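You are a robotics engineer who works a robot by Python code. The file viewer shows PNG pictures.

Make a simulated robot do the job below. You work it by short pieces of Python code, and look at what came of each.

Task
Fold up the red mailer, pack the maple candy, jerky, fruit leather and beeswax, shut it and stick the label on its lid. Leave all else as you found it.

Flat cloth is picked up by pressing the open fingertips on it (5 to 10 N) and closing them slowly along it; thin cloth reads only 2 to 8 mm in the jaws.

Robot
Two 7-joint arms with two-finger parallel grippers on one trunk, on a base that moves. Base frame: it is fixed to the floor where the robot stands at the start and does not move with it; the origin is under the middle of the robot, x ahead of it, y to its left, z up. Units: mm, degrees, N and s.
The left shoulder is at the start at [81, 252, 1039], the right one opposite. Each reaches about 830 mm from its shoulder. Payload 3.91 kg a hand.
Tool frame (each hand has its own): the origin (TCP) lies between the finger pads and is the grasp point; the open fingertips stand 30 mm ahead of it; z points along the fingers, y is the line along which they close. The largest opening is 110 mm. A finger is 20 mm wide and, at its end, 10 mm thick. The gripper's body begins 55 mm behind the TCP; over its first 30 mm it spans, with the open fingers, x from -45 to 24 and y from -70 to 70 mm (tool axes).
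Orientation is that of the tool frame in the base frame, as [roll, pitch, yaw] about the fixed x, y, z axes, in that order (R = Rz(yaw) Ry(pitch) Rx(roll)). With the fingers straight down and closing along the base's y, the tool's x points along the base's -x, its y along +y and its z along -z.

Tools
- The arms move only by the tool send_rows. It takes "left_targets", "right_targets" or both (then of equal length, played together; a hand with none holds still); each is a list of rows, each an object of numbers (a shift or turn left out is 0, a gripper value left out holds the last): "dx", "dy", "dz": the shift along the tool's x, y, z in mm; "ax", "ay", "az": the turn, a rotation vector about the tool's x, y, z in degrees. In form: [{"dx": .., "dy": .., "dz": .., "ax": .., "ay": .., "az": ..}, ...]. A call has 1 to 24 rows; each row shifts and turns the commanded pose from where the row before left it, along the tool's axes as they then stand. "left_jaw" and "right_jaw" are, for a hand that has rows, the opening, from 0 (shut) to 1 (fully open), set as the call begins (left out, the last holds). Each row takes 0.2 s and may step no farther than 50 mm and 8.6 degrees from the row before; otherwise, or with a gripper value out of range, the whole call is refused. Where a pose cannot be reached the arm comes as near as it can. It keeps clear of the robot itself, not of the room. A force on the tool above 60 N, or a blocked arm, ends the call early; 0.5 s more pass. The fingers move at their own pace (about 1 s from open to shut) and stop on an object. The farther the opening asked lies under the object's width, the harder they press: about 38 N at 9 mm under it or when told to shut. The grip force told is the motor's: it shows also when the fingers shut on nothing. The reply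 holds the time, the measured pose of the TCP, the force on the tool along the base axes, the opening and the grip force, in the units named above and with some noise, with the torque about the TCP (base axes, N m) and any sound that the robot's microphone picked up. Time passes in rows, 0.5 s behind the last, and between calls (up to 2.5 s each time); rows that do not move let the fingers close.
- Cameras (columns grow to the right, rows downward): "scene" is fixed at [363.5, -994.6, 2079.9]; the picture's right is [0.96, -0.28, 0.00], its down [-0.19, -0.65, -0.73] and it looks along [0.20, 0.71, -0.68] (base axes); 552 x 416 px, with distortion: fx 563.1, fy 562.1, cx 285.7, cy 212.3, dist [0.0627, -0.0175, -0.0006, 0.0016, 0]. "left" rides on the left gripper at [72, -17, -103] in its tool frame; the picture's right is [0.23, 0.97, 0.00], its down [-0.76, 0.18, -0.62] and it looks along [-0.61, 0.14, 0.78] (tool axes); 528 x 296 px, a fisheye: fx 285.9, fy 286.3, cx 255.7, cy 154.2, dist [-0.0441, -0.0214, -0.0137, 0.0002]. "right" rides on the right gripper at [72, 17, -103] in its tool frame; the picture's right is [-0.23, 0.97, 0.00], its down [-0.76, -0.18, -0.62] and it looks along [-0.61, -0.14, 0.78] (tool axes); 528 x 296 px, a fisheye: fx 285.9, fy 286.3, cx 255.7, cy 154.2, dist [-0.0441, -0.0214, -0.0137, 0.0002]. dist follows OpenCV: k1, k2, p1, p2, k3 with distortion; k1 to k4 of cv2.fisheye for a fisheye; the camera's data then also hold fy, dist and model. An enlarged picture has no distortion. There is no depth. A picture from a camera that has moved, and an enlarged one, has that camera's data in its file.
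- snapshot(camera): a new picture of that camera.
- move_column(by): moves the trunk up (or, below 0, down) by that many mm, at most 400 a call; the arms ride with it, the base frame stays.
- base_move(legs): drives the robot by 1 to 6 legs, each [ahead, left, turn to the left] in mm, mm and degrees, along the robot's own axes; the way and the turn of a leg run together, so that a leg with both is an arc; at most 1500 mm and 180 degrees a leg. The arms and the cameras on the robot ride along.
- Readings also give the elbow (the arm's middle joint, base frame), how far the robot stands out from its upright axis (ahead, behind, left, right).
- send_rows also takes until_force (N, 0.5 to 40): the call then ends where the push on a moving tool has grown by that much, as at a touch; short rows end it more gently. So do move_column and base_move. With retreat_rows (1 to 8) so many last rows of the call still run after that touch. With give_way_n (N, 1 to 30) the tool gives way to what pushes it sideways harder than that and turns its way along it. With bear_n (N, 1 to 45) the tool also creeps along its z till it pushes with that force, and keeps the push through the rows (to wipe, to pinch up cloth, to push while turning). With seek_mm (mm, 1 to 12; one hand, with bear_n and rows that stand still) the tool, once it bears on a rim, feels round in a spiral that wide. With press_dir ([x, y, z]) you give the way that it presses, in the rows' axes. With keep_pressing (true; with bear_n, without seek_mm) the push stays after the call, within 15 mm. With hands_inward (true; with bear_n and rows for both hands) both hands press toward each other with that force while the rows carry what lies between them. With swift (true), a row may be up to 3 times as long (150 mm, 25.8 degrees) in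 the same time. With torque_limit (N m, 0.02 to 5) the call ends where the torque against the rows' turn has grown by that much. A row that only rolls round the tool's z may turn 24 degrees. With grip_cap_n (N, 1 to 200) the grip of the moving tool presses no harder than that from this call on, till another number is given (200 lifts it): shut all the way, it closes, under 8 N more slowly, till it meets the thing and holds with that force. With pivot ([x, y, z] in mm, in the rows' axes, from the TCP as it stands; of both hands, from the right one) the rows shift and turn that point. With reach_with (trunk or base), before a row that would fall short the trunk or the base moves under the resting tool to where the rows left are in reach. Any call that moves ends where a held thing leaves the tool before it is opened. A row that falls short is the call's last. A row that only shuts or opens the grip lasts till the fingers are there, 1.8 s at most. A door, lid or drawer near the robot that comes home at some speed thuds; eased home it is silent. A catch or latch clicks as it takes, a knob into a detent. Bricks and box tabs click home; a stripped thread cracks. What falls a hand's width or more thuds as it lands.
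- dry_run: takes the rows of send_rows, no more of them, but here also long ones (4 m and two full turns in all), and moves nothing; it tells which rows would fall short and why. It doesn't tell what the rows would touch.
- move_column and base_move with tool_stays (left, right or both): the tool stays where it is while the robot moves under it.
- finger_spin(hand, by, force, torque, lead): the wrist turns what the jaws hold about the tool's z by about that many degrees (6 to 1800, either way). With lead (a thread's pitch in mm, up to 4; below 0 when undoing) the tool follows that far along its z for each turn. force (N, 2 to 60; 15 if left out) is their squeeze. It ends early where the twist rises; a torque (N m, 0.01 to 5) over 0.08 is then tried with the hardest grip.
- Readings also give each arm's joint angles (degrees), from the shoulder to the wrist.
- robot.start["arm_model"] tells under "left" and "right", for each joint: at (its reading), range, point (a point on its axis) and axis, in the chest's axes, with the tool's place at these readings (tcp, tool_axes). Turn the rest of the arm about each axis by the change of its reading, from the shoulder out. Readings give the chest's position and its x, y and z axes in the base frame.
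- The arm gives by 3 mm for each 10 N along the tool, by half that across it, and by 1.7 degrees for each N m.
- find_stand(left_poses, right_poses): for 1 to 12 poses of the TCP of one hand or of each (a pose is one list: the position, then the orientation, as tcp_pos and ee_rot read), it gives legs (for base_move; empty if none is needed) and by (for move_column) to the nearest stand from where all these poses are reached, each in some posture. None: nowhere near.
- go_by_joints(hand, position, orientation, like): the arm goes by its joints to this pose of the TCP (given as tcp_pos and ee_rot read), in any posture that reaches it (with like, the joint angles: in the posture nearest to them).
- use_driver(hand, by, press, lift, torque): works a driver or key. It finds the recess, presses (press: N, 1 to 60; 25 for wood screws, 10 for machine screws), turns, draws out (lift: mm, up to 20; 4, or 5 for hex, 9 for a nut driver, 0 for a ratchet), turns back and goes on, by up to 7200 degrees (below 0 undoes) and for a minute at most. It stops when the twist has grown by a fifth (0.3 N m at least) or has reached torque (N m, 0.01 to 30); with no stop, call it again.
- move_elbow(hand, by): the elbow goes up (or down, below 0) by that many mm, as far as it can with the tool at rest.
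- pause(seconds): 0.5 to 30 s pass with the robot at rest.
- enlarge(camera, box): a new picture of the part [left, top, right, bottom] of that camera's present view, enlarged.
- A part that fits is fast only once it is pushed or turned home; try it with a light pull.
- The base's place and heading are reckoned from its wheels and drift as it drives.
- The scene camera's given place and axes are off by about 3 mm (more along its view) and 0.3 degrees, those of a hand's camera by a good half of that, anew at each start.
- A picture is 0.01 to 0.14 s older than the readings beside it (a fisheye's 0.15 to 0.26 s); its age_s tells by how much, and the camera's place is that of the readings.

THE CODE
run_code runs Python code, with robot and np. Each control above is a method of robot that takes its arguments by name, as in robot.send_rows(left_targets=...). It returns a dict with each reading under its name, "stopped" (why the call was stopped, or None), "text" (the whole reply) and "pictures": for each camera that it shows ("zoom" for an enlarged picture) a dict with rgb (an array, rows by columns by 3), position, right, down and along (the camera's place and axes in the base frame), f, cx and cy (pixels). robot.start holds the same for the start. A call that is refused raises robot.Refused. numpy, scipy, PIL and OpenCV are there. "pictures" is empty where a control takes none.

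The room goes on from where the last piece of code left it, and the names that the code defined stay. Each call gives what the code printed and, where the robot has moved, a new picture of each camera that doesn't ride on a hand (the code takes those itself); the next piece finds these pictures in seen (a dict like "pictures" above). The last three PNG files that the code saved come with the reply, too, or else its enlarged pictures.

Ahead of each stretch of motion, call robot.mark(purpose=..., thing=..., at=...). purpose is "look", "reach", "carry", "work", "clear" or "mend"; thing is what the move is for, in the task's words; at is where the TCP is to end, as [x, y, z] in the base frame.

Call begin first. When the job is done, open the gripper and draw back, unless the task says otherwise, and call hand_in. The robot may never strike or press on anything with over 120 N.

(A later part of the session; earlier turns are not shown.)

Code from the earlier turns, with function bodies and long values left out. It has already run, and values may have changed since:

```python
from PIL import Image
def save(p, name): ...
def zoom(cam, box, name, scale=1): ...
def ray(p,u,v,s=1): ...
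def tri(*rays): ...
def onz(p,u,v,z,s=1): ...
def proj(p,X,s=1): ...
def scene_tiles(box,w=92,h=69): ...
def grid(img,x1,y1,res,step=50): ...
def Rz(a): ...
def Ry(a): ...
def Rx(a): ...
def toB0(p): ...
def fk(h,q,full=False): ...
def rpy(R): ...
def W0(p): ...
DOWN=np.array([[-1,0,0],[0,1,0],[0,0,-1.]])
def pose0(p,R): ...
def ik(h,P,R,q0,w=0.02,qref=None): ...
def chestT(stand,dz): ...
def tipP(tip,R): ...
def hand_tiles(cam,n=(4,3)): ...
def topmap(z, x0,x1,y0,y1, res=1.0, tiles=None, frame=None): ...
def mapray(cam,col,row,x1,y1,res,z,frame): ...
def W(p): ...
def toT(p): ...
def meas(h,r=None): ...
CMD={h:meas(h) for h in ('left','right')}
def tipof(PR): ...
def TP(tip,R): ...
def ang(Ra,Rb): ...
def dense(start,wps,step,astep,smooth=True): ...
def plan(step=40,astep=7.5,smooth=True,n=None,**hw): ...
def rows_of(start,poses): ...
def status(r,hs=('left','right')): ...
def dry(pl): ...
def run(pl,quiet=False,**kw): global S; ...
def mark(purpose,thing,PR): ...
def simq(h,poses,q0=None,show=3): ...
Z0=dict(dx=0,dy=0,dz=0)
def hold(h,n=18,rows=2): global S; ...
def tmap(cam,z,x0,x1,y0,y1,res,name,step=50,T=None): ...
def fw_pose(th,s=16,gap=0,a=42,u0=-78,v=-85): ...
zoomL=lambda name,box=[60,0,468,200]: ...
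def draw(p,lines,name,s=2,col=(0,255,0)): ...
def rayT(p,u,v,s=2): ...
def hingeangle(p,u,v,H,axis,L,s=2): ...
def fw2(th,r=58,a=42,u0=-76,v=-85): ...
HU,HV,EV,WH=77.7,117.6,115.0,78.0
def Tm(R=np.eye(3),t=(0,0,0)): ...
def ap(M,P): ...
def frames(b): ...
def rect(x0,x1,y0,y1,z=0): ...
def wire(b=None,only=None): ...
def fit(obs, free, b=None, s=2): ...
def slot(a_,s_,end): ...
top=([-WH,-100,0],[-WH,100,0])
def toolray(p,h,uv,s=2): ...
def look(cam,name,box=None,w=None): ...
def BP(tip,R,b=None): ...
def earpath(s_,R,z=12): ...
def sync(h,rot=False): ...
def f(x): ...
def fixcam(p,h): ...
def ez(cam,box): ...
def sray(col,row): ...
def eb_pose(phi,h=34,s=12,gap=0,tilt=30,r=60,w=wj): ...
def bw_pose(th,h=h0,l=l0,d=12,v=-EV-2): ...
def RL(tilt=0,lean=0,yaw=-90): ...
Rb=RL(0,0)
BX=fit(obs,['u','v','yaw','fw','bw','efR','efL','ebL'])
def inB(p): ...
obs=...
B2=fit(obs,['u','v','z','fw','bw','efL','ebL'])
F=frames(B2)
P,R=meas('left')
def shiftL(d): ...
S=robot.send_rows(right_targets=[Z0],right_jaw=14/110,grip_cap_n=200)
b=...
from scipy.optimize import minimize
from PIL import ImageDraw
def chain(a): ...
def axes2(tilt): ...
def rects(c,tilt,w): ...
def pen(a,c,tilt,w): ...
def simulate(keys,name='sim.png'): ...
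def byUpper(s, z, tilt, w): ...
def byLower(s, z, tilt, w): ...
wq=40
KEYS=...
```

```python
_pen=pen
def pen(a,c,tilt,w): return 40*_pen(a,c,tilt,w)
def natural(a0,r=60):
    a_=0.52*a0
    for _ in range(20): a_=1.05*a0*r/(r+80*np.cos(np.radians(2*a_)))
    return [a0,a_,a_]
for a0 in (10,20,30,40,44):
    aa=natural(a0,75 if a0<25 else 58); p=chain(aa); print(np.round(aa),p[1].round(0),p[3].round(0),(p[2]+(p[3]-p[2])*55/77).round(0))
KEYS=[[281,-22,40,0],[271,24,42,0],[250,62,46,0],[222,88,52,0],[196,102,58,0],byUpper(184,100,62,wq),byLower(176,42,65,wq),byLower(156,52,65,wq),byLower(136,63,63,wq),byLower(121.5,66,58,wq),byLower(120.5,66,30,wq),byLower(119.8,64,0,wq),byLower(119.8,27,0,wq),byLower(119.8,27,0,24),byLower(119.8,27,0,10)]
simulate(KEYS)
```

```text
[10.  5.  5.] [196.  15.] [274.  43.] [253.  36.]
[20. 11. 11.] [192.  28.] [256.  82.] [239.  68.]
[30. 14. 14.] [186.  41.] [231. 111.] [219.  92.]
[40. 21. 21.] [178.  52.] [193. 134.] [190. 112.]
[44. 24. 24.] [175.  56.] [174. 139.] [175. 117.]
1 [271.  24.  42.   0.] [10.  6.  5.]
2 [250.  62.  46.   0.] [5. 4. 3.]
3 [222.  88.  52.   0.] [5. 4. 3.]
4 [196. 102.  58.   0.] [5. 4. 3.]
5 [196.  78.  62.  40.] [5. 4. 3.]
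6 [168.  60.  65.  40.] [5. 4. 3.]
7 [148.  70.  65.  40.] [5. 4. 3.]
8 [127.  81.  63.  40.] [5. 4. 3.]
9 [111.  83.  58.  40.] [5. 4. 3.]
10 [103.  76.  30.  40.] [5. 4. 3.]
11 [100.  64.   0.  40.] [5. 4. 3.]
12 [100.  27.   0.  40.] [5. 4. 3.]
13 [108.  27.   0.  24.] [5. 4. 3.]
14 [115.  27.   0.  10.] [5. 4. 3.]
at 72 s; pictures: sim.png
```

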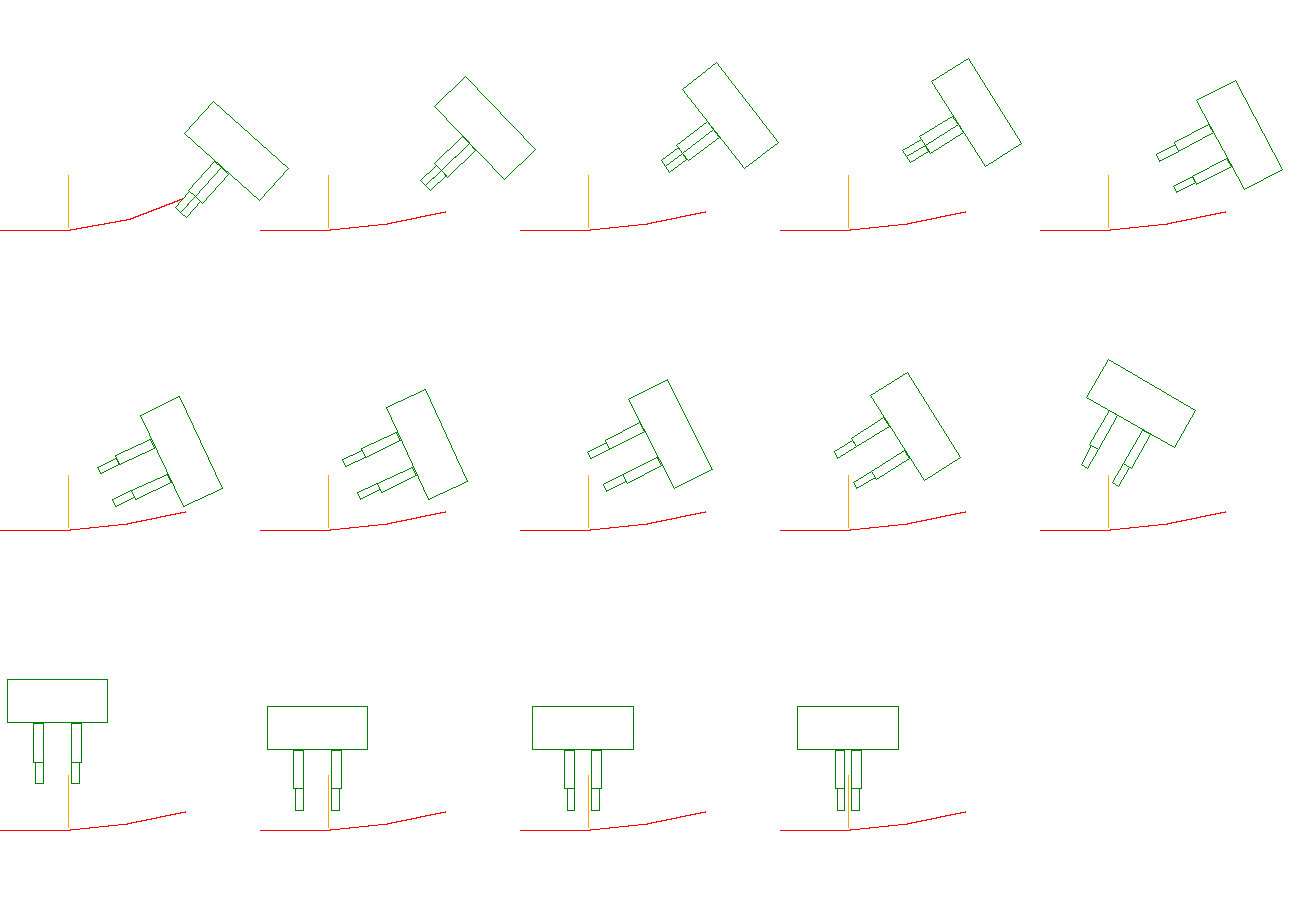

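```python
import inspect
def simulate(keys,name='sim.png',a=None):
    a=np.zeros(3) if a is None else np.array(a,float); mx=a.copy(); im=Image.new('RGB',(1300,900),'white'); d=ImageDraw.Draw(im)
    for i,(k0,k1) in enumerate(zip(keys[:-1],keys[1:])):
        for f in np.linspace(0,1,51)[1:]:
            k=np.array(k0)*(1-f)+np.array(k1)*f
            def E(x):
                r=0.5*mx; el=np.where(x>mx,(mx-r)**2+(x**2-mx**2)/2,(x-r)**2)
                return 1e-3*np.sum(el*[1.05,1,1])+pen(x,k[:2],k[2],k[3])/8
            for _ in range(2): a=minimize(E,a,method='L-BFGS-B',bounds=[(x-b_,x+b_) for x,b_ in zip(a,(.7,1.2,1.2))],options=dict(maxiter=25)).x
            mx=np.maximum(mx,a)
        print(i+1,np.round(k),a.round(0))
        ox,oy=(i%5)*260,(i//5)*300; X=lambda p:(ox+(p[0]-20)*0.72,oy+230-p[1]*0.72)
        d.line([X(p) for p in chain(a)],fill='red',width=2); d.line([X((20,0)),X((HV,0))],fill='red'); d.line([X((115,3)),X((115,76))],fill='orange')
        rs,zt,yt=rects(k[:2],k[2],k[3])
        for o,hz,hy in rs: d.polygon([X(o+s1*hz*zt+s2*hy*yt) for s1,s2 in((1,1),(1,-1),(-1,-1),(-1,1))],outline='green')
    im.save(name)
simulate(KEYS)
```

```text
1 [271.  24.  42.   0.] [10.  6.  5.]
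2 [250.  62.  46.   0.] [20. 11. 10.]
3 [222.  88.  52.   0.] [31. 17. 15.]
4 [196. 102.  58.   0.] [39. 22. 20.]
5 [196.  78.  62.  40.] [41. 25. 23.]
6 [168.  60.  65.  40.] [63. 19. 15.]
7 [148.  70.  65.  40.] [74. 22. 18.]
8 [127.  81.  63.  40.] [83. 24. 20.]
9 [111.  83.  58.  40.] [90. 29. 22.]
10 [103.  76.  30.  40.] [89. 49. 43.]
11 [100.  64.   0.  40.] [89. 63. 60.]
12 [100.  27.   0.  40.] [89. 76. 75.]
13 [108.  27.   0.  24.] [89. 83. 83.]
14 [115.  27.   0.  10.] [89. 90. 90.]
at 72 s; pictures: sim.png
```

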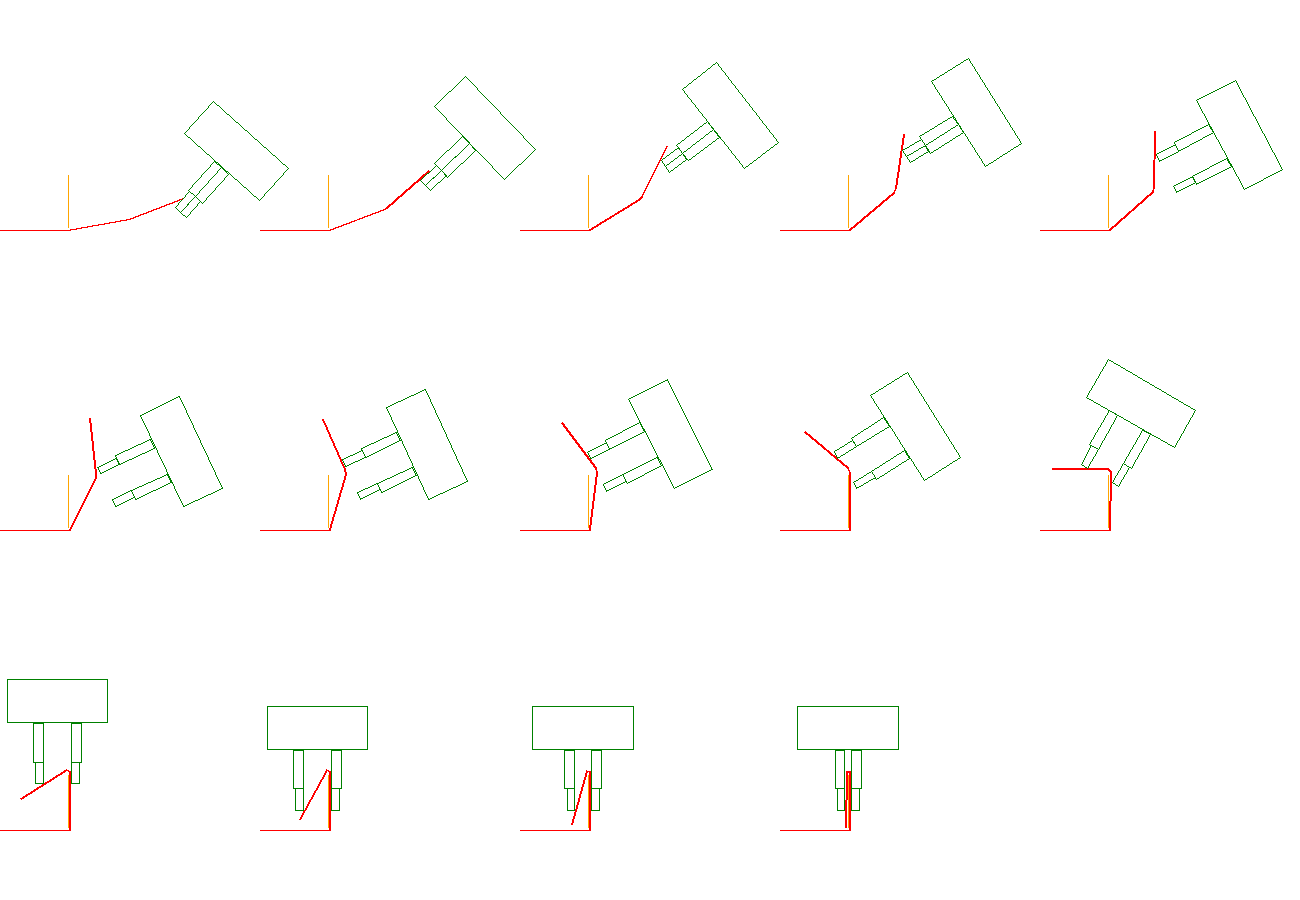

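```python
def WP(k,side,u=0):
    R=Rx(-side*k[2])@DOWN
    return BP([u,side*k[0],k[1]],R)
m=meas('right'); CMD['right']=(m[0]+[1,3,-9.5],m[1])
t=inB(tipof(m)); print(t)
w1=[BP([t[0]-1,t[1],20],DOWN),BP([t[0]-8,t[1],70],DOWN),BP([t[0]-14,t[1]-6,94],Rx(5)@DOWN)]
st=WP([284,-22,40,0],-1,-6)
w2=[BP([5,-200,95],Rx(20)@DOWN),BP([-6,-290,50],Rx(35)@DOWN),(st[0]-28*st[1][:,2],st[1]),st]
pl=plan(right=w1+w2,step=26); dry(pl); _=simq('right',pl['right'],show=4)
```

```text
[  34.  -116.9    4.3]
dry 15 every row is in reach
0 right [   3. -117.   20.] [  97.   19. -107.   75.   86.  -69.   55.] e0.0 m40 elbow [-178. -339.  355.]
4 right [ -15. -145.   94.] [ 102.   33. -101.   89.   92.  -68.   52.] e0.0 m46 elbow [-205. -415.  386.]
8 right [ -26. -239.   87.] [ 95.  51. -95.  90. 105. -62.  28.] e0.0 m52 elbow [-272. -497.  366.]
12 right [ -30. -301.   21.] [ 81.  53. -88.  73. 122. -61.  -1.] e0.0 m42 elbow [-299. -505.  320.]
14 right [ -30. -286.  -22.] [ 76.  49. -88.  66. 125. -59.  -7.] e0.0 m39 elbow [-290. -486.  293.]
at 72 s; pictures: scene
```

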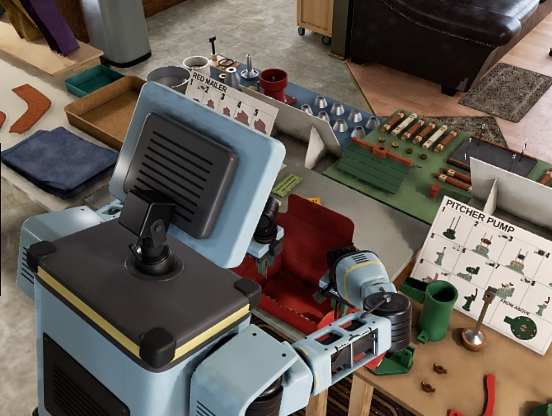

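```python
mark('reach','red mailer: right side wall',st)
run(plan(right=w1,step=26),quiet=True)
run(plan(right=w2,step=28),right_jaw=0.0)
a=look('right','z1.png',[130,0,420,200],wire(dict(BX,fw=87,bw=87),only=['oR','sR','iR','efR','ebR'])); b=look('left','z2.png',[100,20,430,200])
```

```text
left: tip [-37.3 107.8  74.6] z-dir [ 0. -0. -1.] dev [ 1.6 -2.9  5.5] 0.4deg F [-4.2 -0.2 15.3] M [ 0.08 -0.11  0.01] w 29.6 g 0.1 q [83, 28, -79, 93, 69, -91, -24]
 right: tip [ -33.8 -285.8  -21. ] z-dir [-0.02  0.64 -0.76] dev [-3.6 -0.3  0.9] 0.3deg F [1.3 0.2 0.3] M [0.02 0.02 0.  ] w 0.0 g 29.4 q [76, 50, -87, 68, 125, -58, -6]
 t 76.1 stopped: None ["right joints allow a turn about the tool's z of: [190.0, -170.0]"]
at 76 s; pictures: scene, z1.png, z2.png
```

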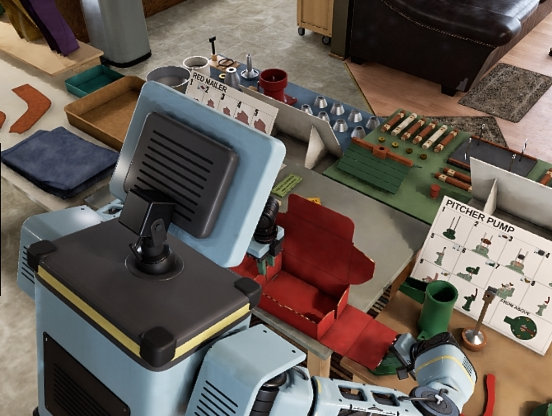

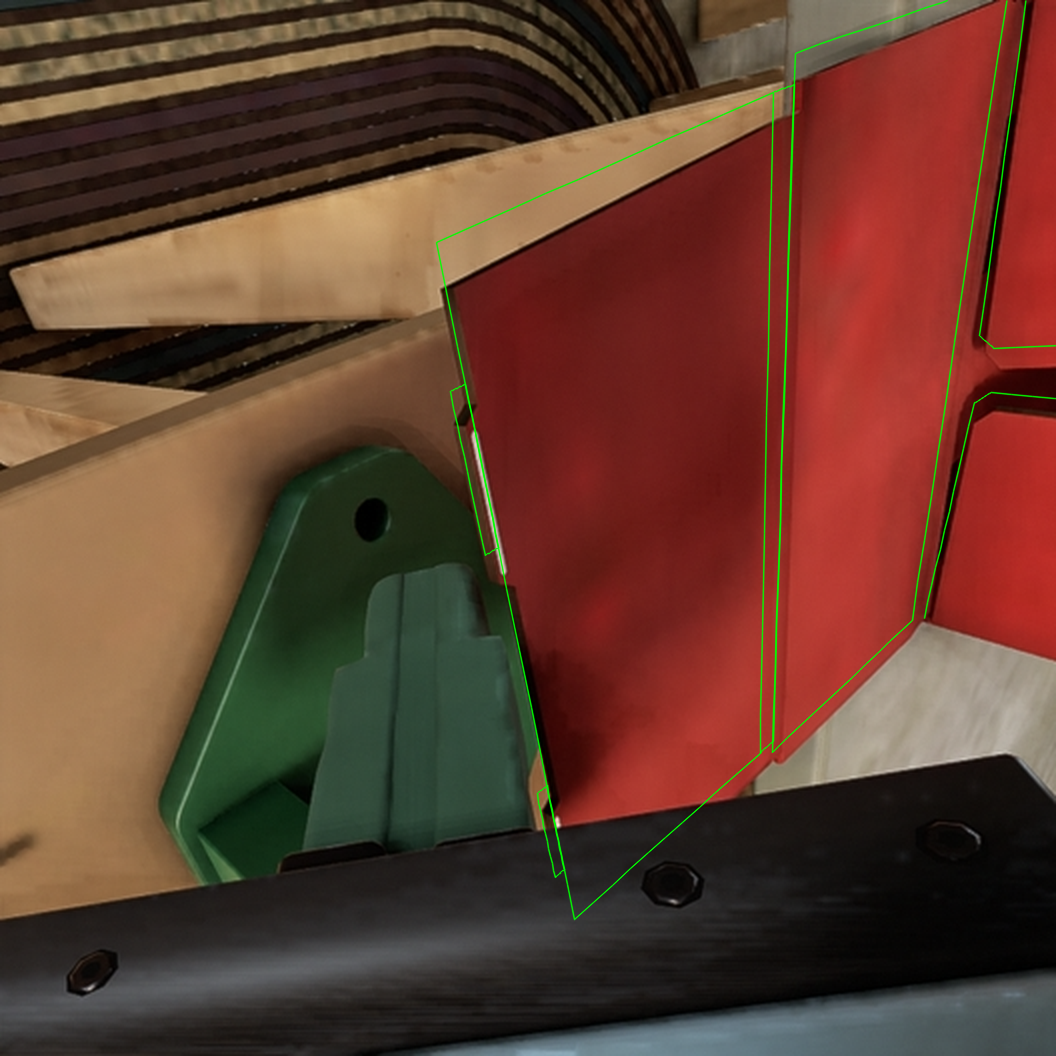

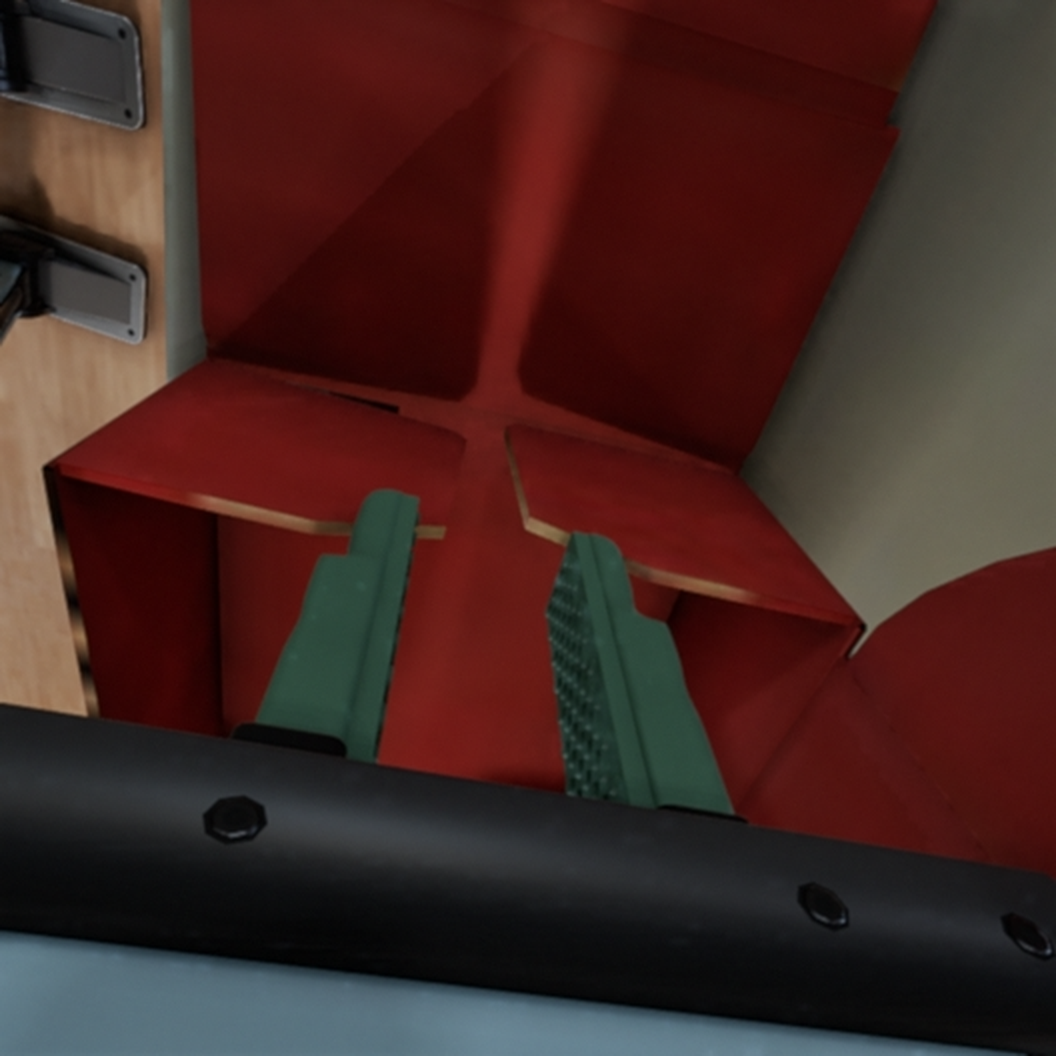

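```python
obs=[(a,'iR',[-71,-77,1.5],(446,289)),(a,'oR',[-HU,-79.2,1.5],(798,80)),(a,'oR',[HU,-79.2,1.5],(778,763)),(a,'base',[HU,-HV,1],(922,622)),(a,'efR',[-6,-72,0],(1000,367)),(a,'ebR',[6,-72,0],(994,410)),(a,'iR',([-71,-77,1.5],[71,-77,1.5]),(545,745))]
BX.update(fw=87,bw=87,ebR=85)
BX=fit(obs,['u','v','yaw','sR','efR','ebR']); BX['sR']=0
sync('right',True)
K1=[[279,-18,40,0],[270,22,42,0],[249,60,46,0],[221,87,51,0],[194,99,56,0]]
w=[WP(k,-1,-4) for k in K1]
pl=plan(right=w,step=16); dry(pl)
mark('work','red mailer: right side wall',w[-1])
run(pl)
a=look('right','z1.png',None,wire(dict(BX,oR=40,sR=22,iR=21),only=['oR','sR','iR'])); c=look('scene','z2.png',[270,220,410,370])
```

```text
{'u': -31.6, 'v': 0.3, 'yaw': 2.7, 'sR': -1.5, 'efR': 88.0, 'ebR': 89.5} rms 0.88
dry 11 every row is in reach
 left: tip [-38.1 109.1  74.7] z-dir [ 0. -0. -1.] dev [ 0.8 -1.6  5.6] 0.4deg F [-2.5  0.2 15. ] M [ 0.07 -0.09  0.06] w 29.6 g 0.0 q [84, 28, -79, 93, 69, -91, -24]
 right: tip [ -23.2 -194.    97.9] z-dir [-0.04  0.83 -0.56] dev [ 3.3 -0.3 -1. ] 0.3deg F [-0.5 -1.2  0. ] M [-0.02  0.05  0.01] w 0.0 g 28.9 q [80, 50, -82, 80, 135, -59, 1]
 t 78.8 stopped: None ["right joints allow a turn about the tool's z of: [180.0, -180.0]"]
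at 79 s; pictures: scene, z1.png, z2.png
```

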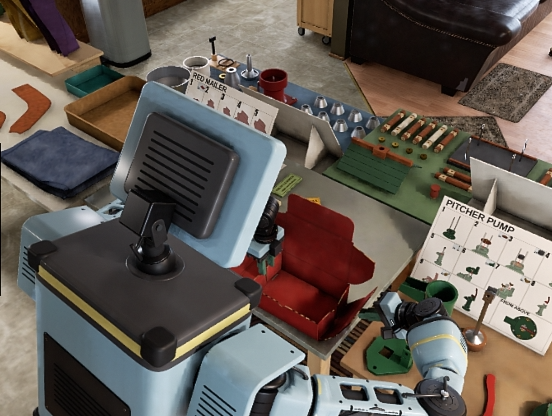

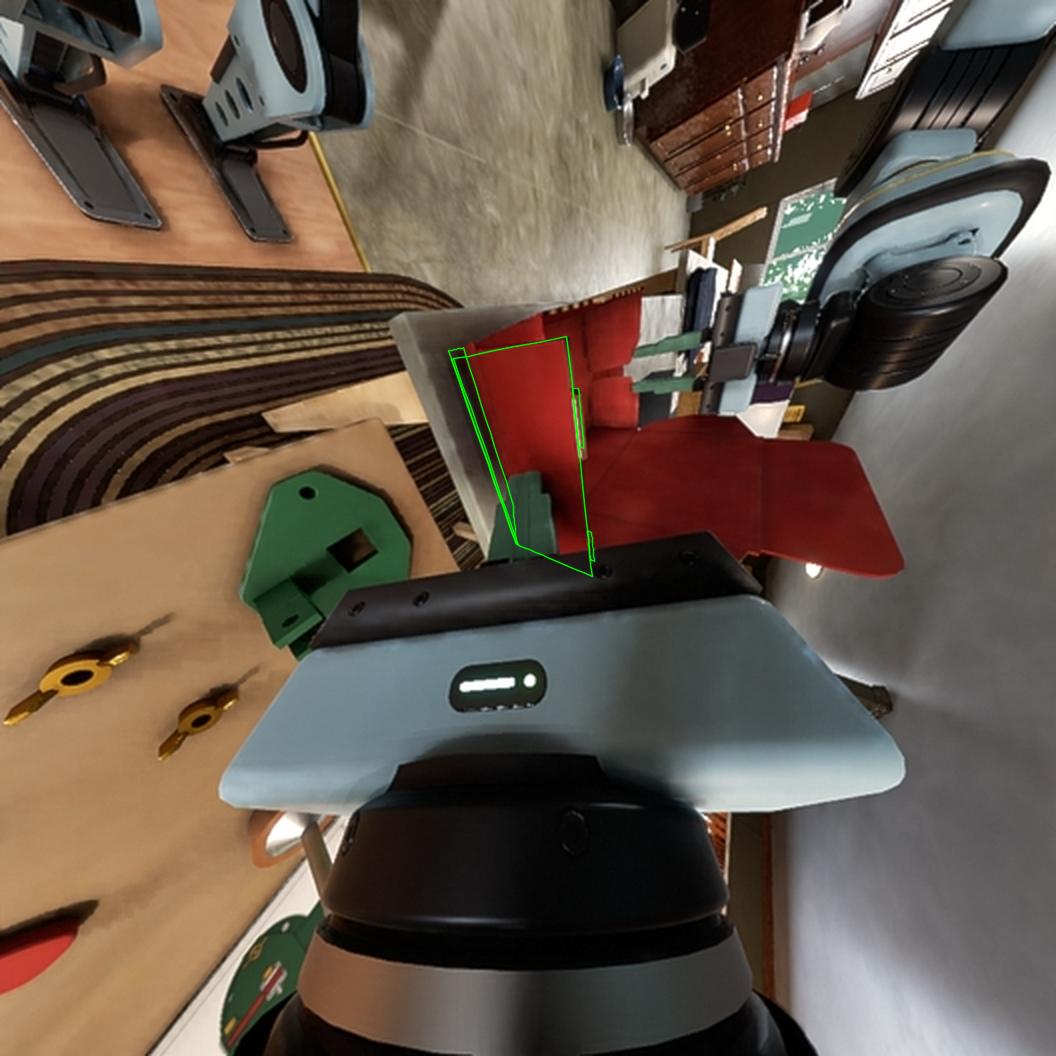

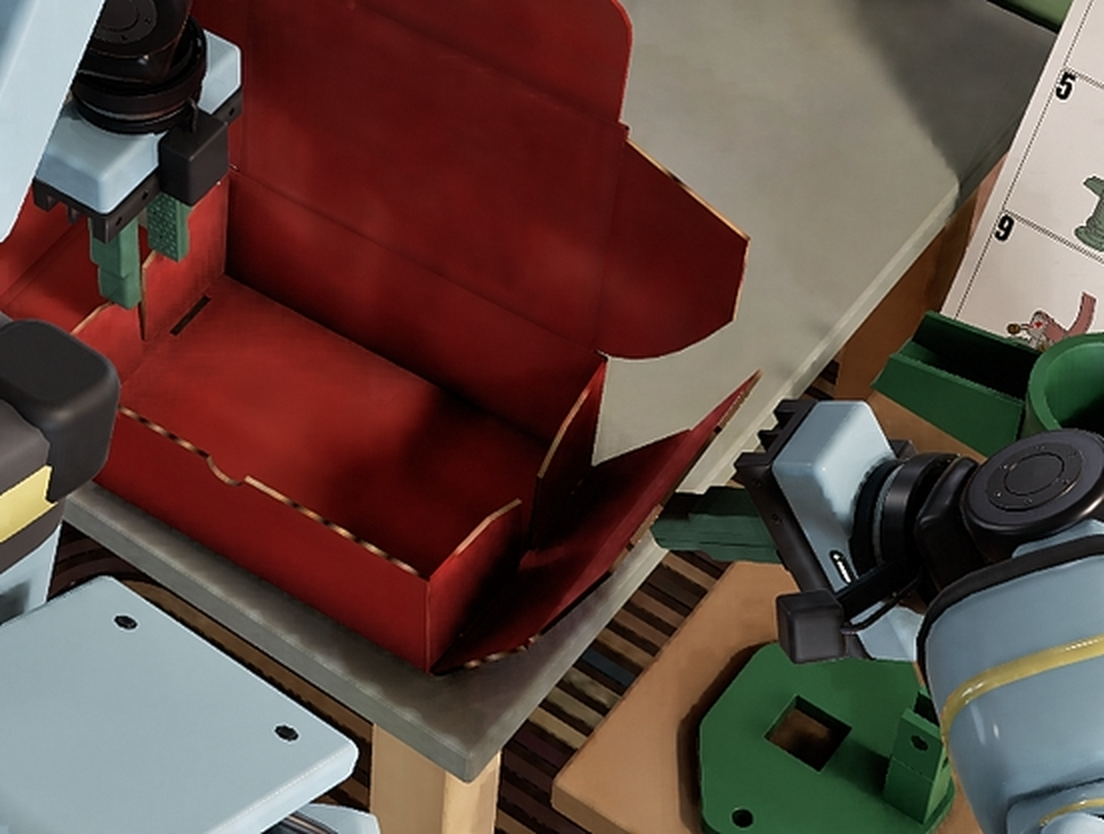

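```python
sync('right')
K2=[byUpper(183,98,59,wq),byLower(178,48,60,wq),byLower(156,55,60,wq),byLower(137,62,59,wq),byLower(122.5,65,56,wq)]
w=[WP(k,-1,-2) for k in K2]
pl=plan(right=w,step=12); dry(pl)
mark('work','red mailer: right side wall',w[-1])
run(pl,right_jaw=wq/110)
a=look('right','z1.png',None,wire(dict(BX,oR=89,sR=29,iR=22),only=['oR','sR','iR'])); c=look('scene','z2.png',[270,220,410,370])
```

```text
dry 10 every row is in reach
 left: tip [-35.5 108.5  72.3] z-dir [ 0. -0. -1.] dev [ 3.4 -2.2  3.2] 0.4deg F [ 0.2  1.2 12.3] M [ 0.09 -0.06  0.  ] w 30.4 g 0.2 q [84, 28, -79, 93, 69, -91, -24]
 right: tip [ -31.3 -111.7   81.9] z-dir [-0.04  0.83 -0.55] dev [-3.  -0.8  0.1] 0.4deg F [ 1.5 -4.8  1.1] M [ 0.08 -0.07  0.  ] w 39.6 g 0.0 q [80, 44, -85, 84, 131, -49, 8]
 t 81.2 stopped: None ["right joints allow a turn about the tool's z of: [180.0, -190.0]"]
at 82 s; pictures: scene, z1.png, z2.png
```

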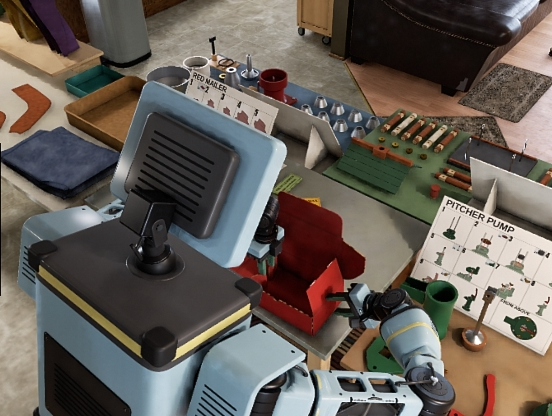

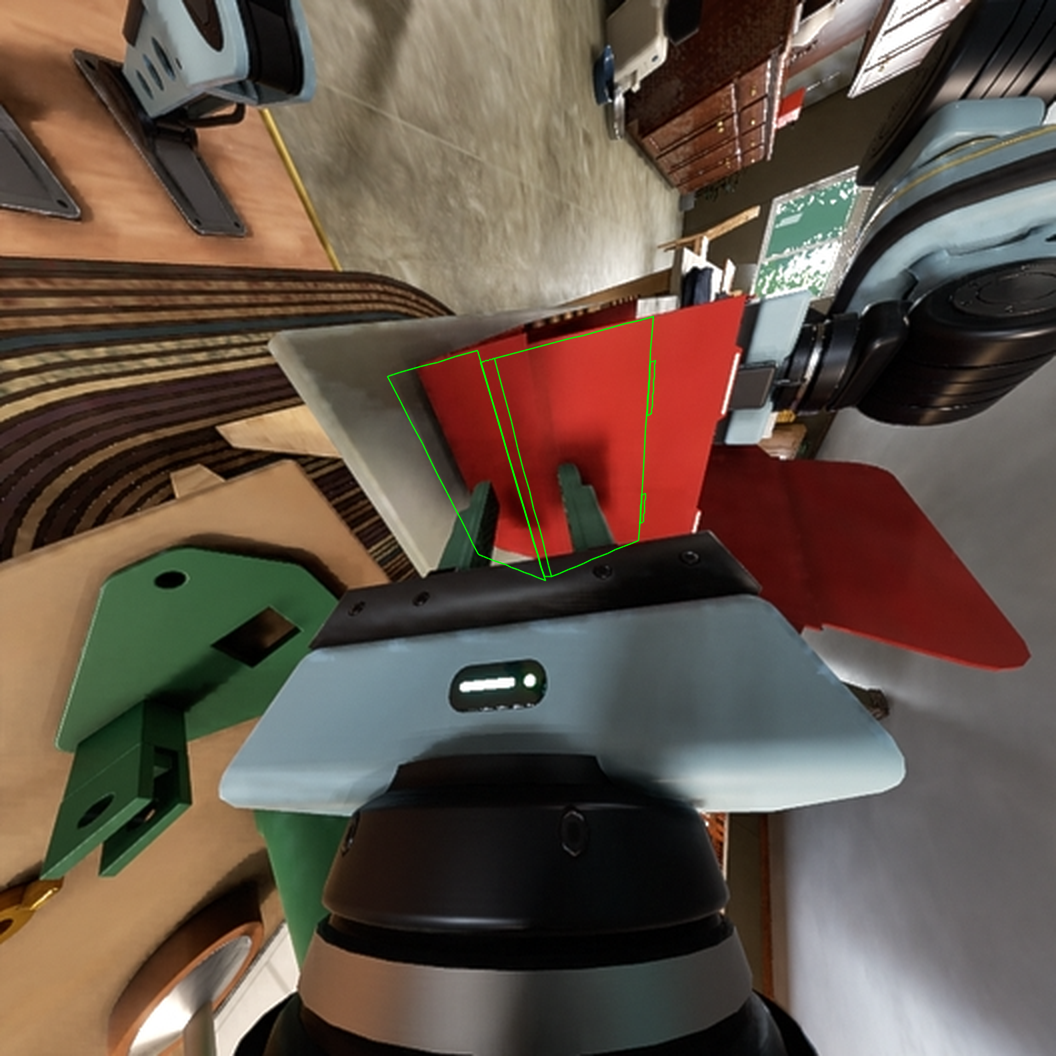

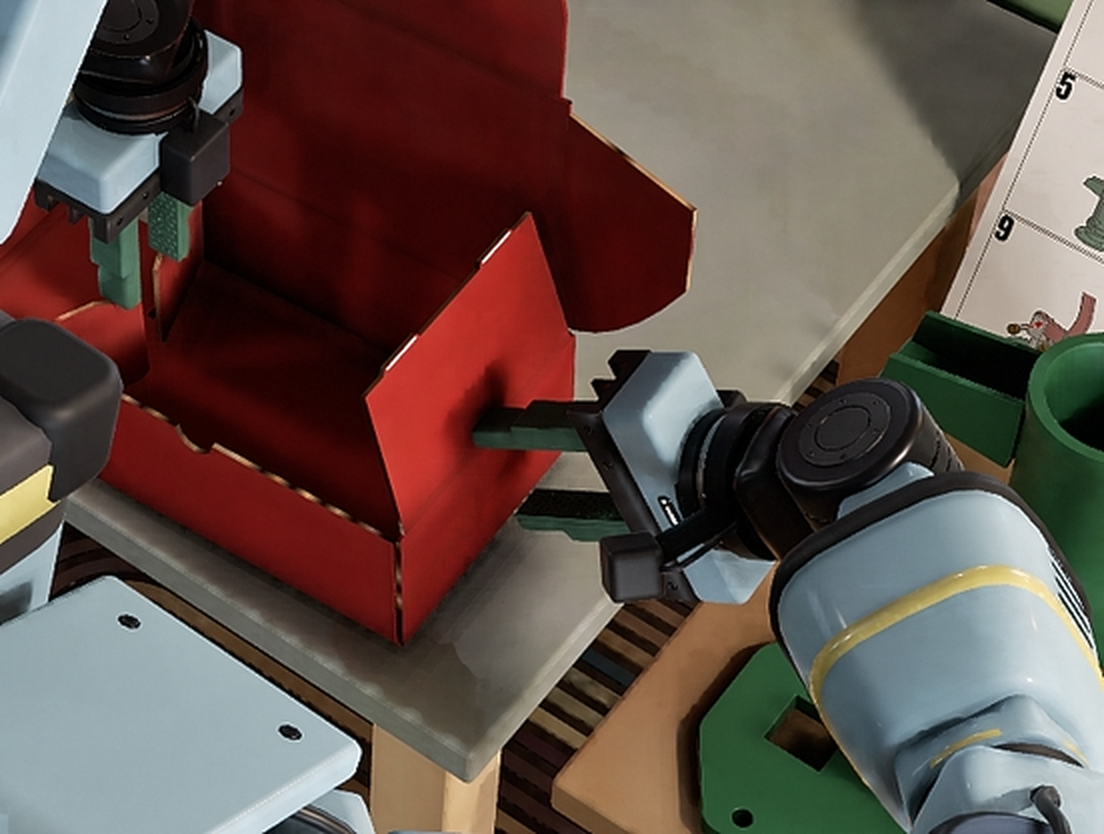

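```python
b=look('left','z1.png',[100,20,430,200]); a2=look('right','z2.png',[170,50,420,190])
obs=[(a,'iR',[-71,-77,-1.5],(745,296)),(a,'oR',[-HU,-79.2,-1.5],(527,328)),(a,'oR',[-HU,0,-1.5],(418,366)),(a,'oR',([-HU,0,-1.5],[HU,0,-1.5]),(460,475)),(a,'iR',([-71,-77,-1.5],[71,-77,-1.5]),(706,470)),
(c,'iR',[-71,-77,0],(365,398)),(c,'iR',[71,-77,0],(528,212)),(c,'base',[-HU,-HV,-1],(402,645)),(c,'oR',[-HU,-79.2,0],(402,538)),(c,'oR',[HU,-79.2,0],(574,335)),(c,'base',[HU,EV,1],(203,260)),(c,'fw',top,(290,480)),(c,'lid',[148,-107.2,0],(570,102))]
BX.update(oR=90,sR=15,iR=15)
B2=fit(obs,['u','v','yaw','z','roll','oR','sR','fw','bw'])
```

```text
{'u': -33.4, 'v': 12.9, 'yaw': 2.7, 'z': 3.7, 'roll': -3.5, 'oR': 89.4, 'sR': 2.2, 'fw': 91.8, 'bw': 89.1} rms 1.27
at 82 s; pictures: z1.png, z2.png
```

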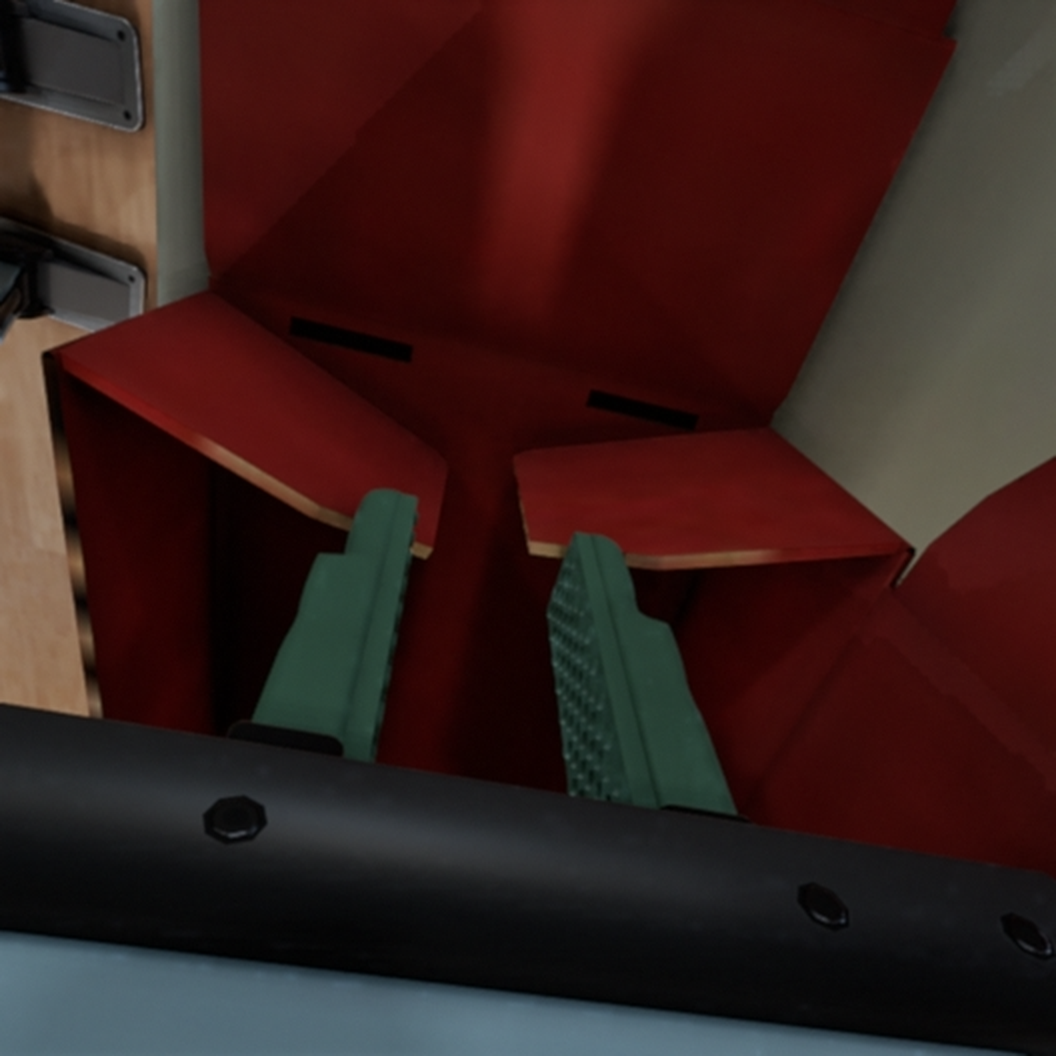

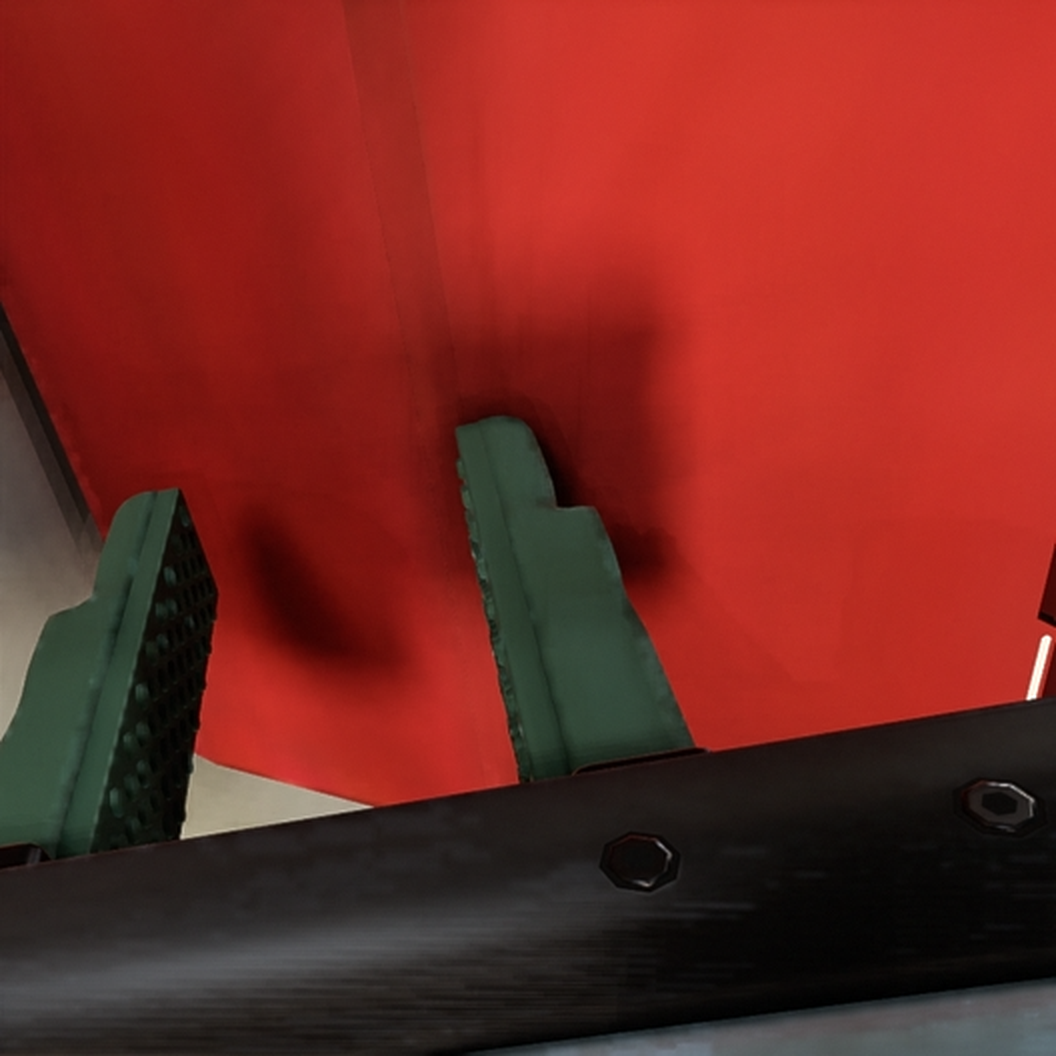

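```python
obs+=[(b,'base',slot(-1,1,56),(291,326)),(b,'base',slot(-1,1,24),(412,353)),(b,'base',slot(1,1,24),(590,398)),(b,'base',slot(1,1,56),(697,422)),(b,'efL',[-59,72,0],(431,552)),(b,'ebL',[59,72,0],(529,547)),(b,'fw',[-WH,EV,0],(47,354)),(b,'bw',[WH,EV,0],(912,550))]
B2=fit(obs,['u','v','yaw','z','roll','oR','sR','fw','bw','efL','ebL'],B2)
BX=dict(B2,z=0,roll=0)
wq=62
sync('right')
k=byLower(146,64,56,wq)
mark('mend','red mailer: right side wall',WP(k,-1,0))
pl=plan(left=[shiftL([0,0,-4])],right=[WP(k,-1,0)],n=3); pl['left']+=[pl['left'][-1]]; pl['right']+=[pl['right'][-1]]
run(pl,right_jaw=wq/110)
a=look('right','z1.png'); c=look('scene','z2.png',[270,220,410,370]); b=look('left','z3.png',[100,20,430,200])
```

```text
{'u': -32.0, 'v': 15.2, 'yaw': 2.2, 'z': 4.0, 'roll': -3.0, 'oR': 88.8, 'sR': 3.1, 'fw': 89.7, 'bw': 89.0, 'efL': 114.4, 'ebL': 109.4} rms 1.37
 left: tip [-36.6 108.9  70.7] z-dir [ 0.01 -0.01 -1.  ] dev [ 2.2 -1.7  5.6] 0.7deg F [ 1.6 -2.5 16.4] M [ 0.05 -0.06  0.03] w 29.5 g 0.0 q [83, 27, -79, 92, 69, -90, -24]
 right: tip [ -27.6 -113.5   89.8] z-dir [-0.04  0.83 -0.56] dev [-0.5  0.   0.2] 0.5deg F [ 0.  -1.9 -1.6] M [-0.01 -0.02  0.05] w 61.5 g 0.1 q [81, 44, -85, 84, 130, -50, 9]
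 t 82.8 stopped: None ["left joints allow a turn about the tool's z of: [150.0, -210.0]", "right joints allow a turn about the tool's z of: [180.0, -190.0]"]
at 83 s; pictures: scene, z1.png, z2.png, z3.png
```

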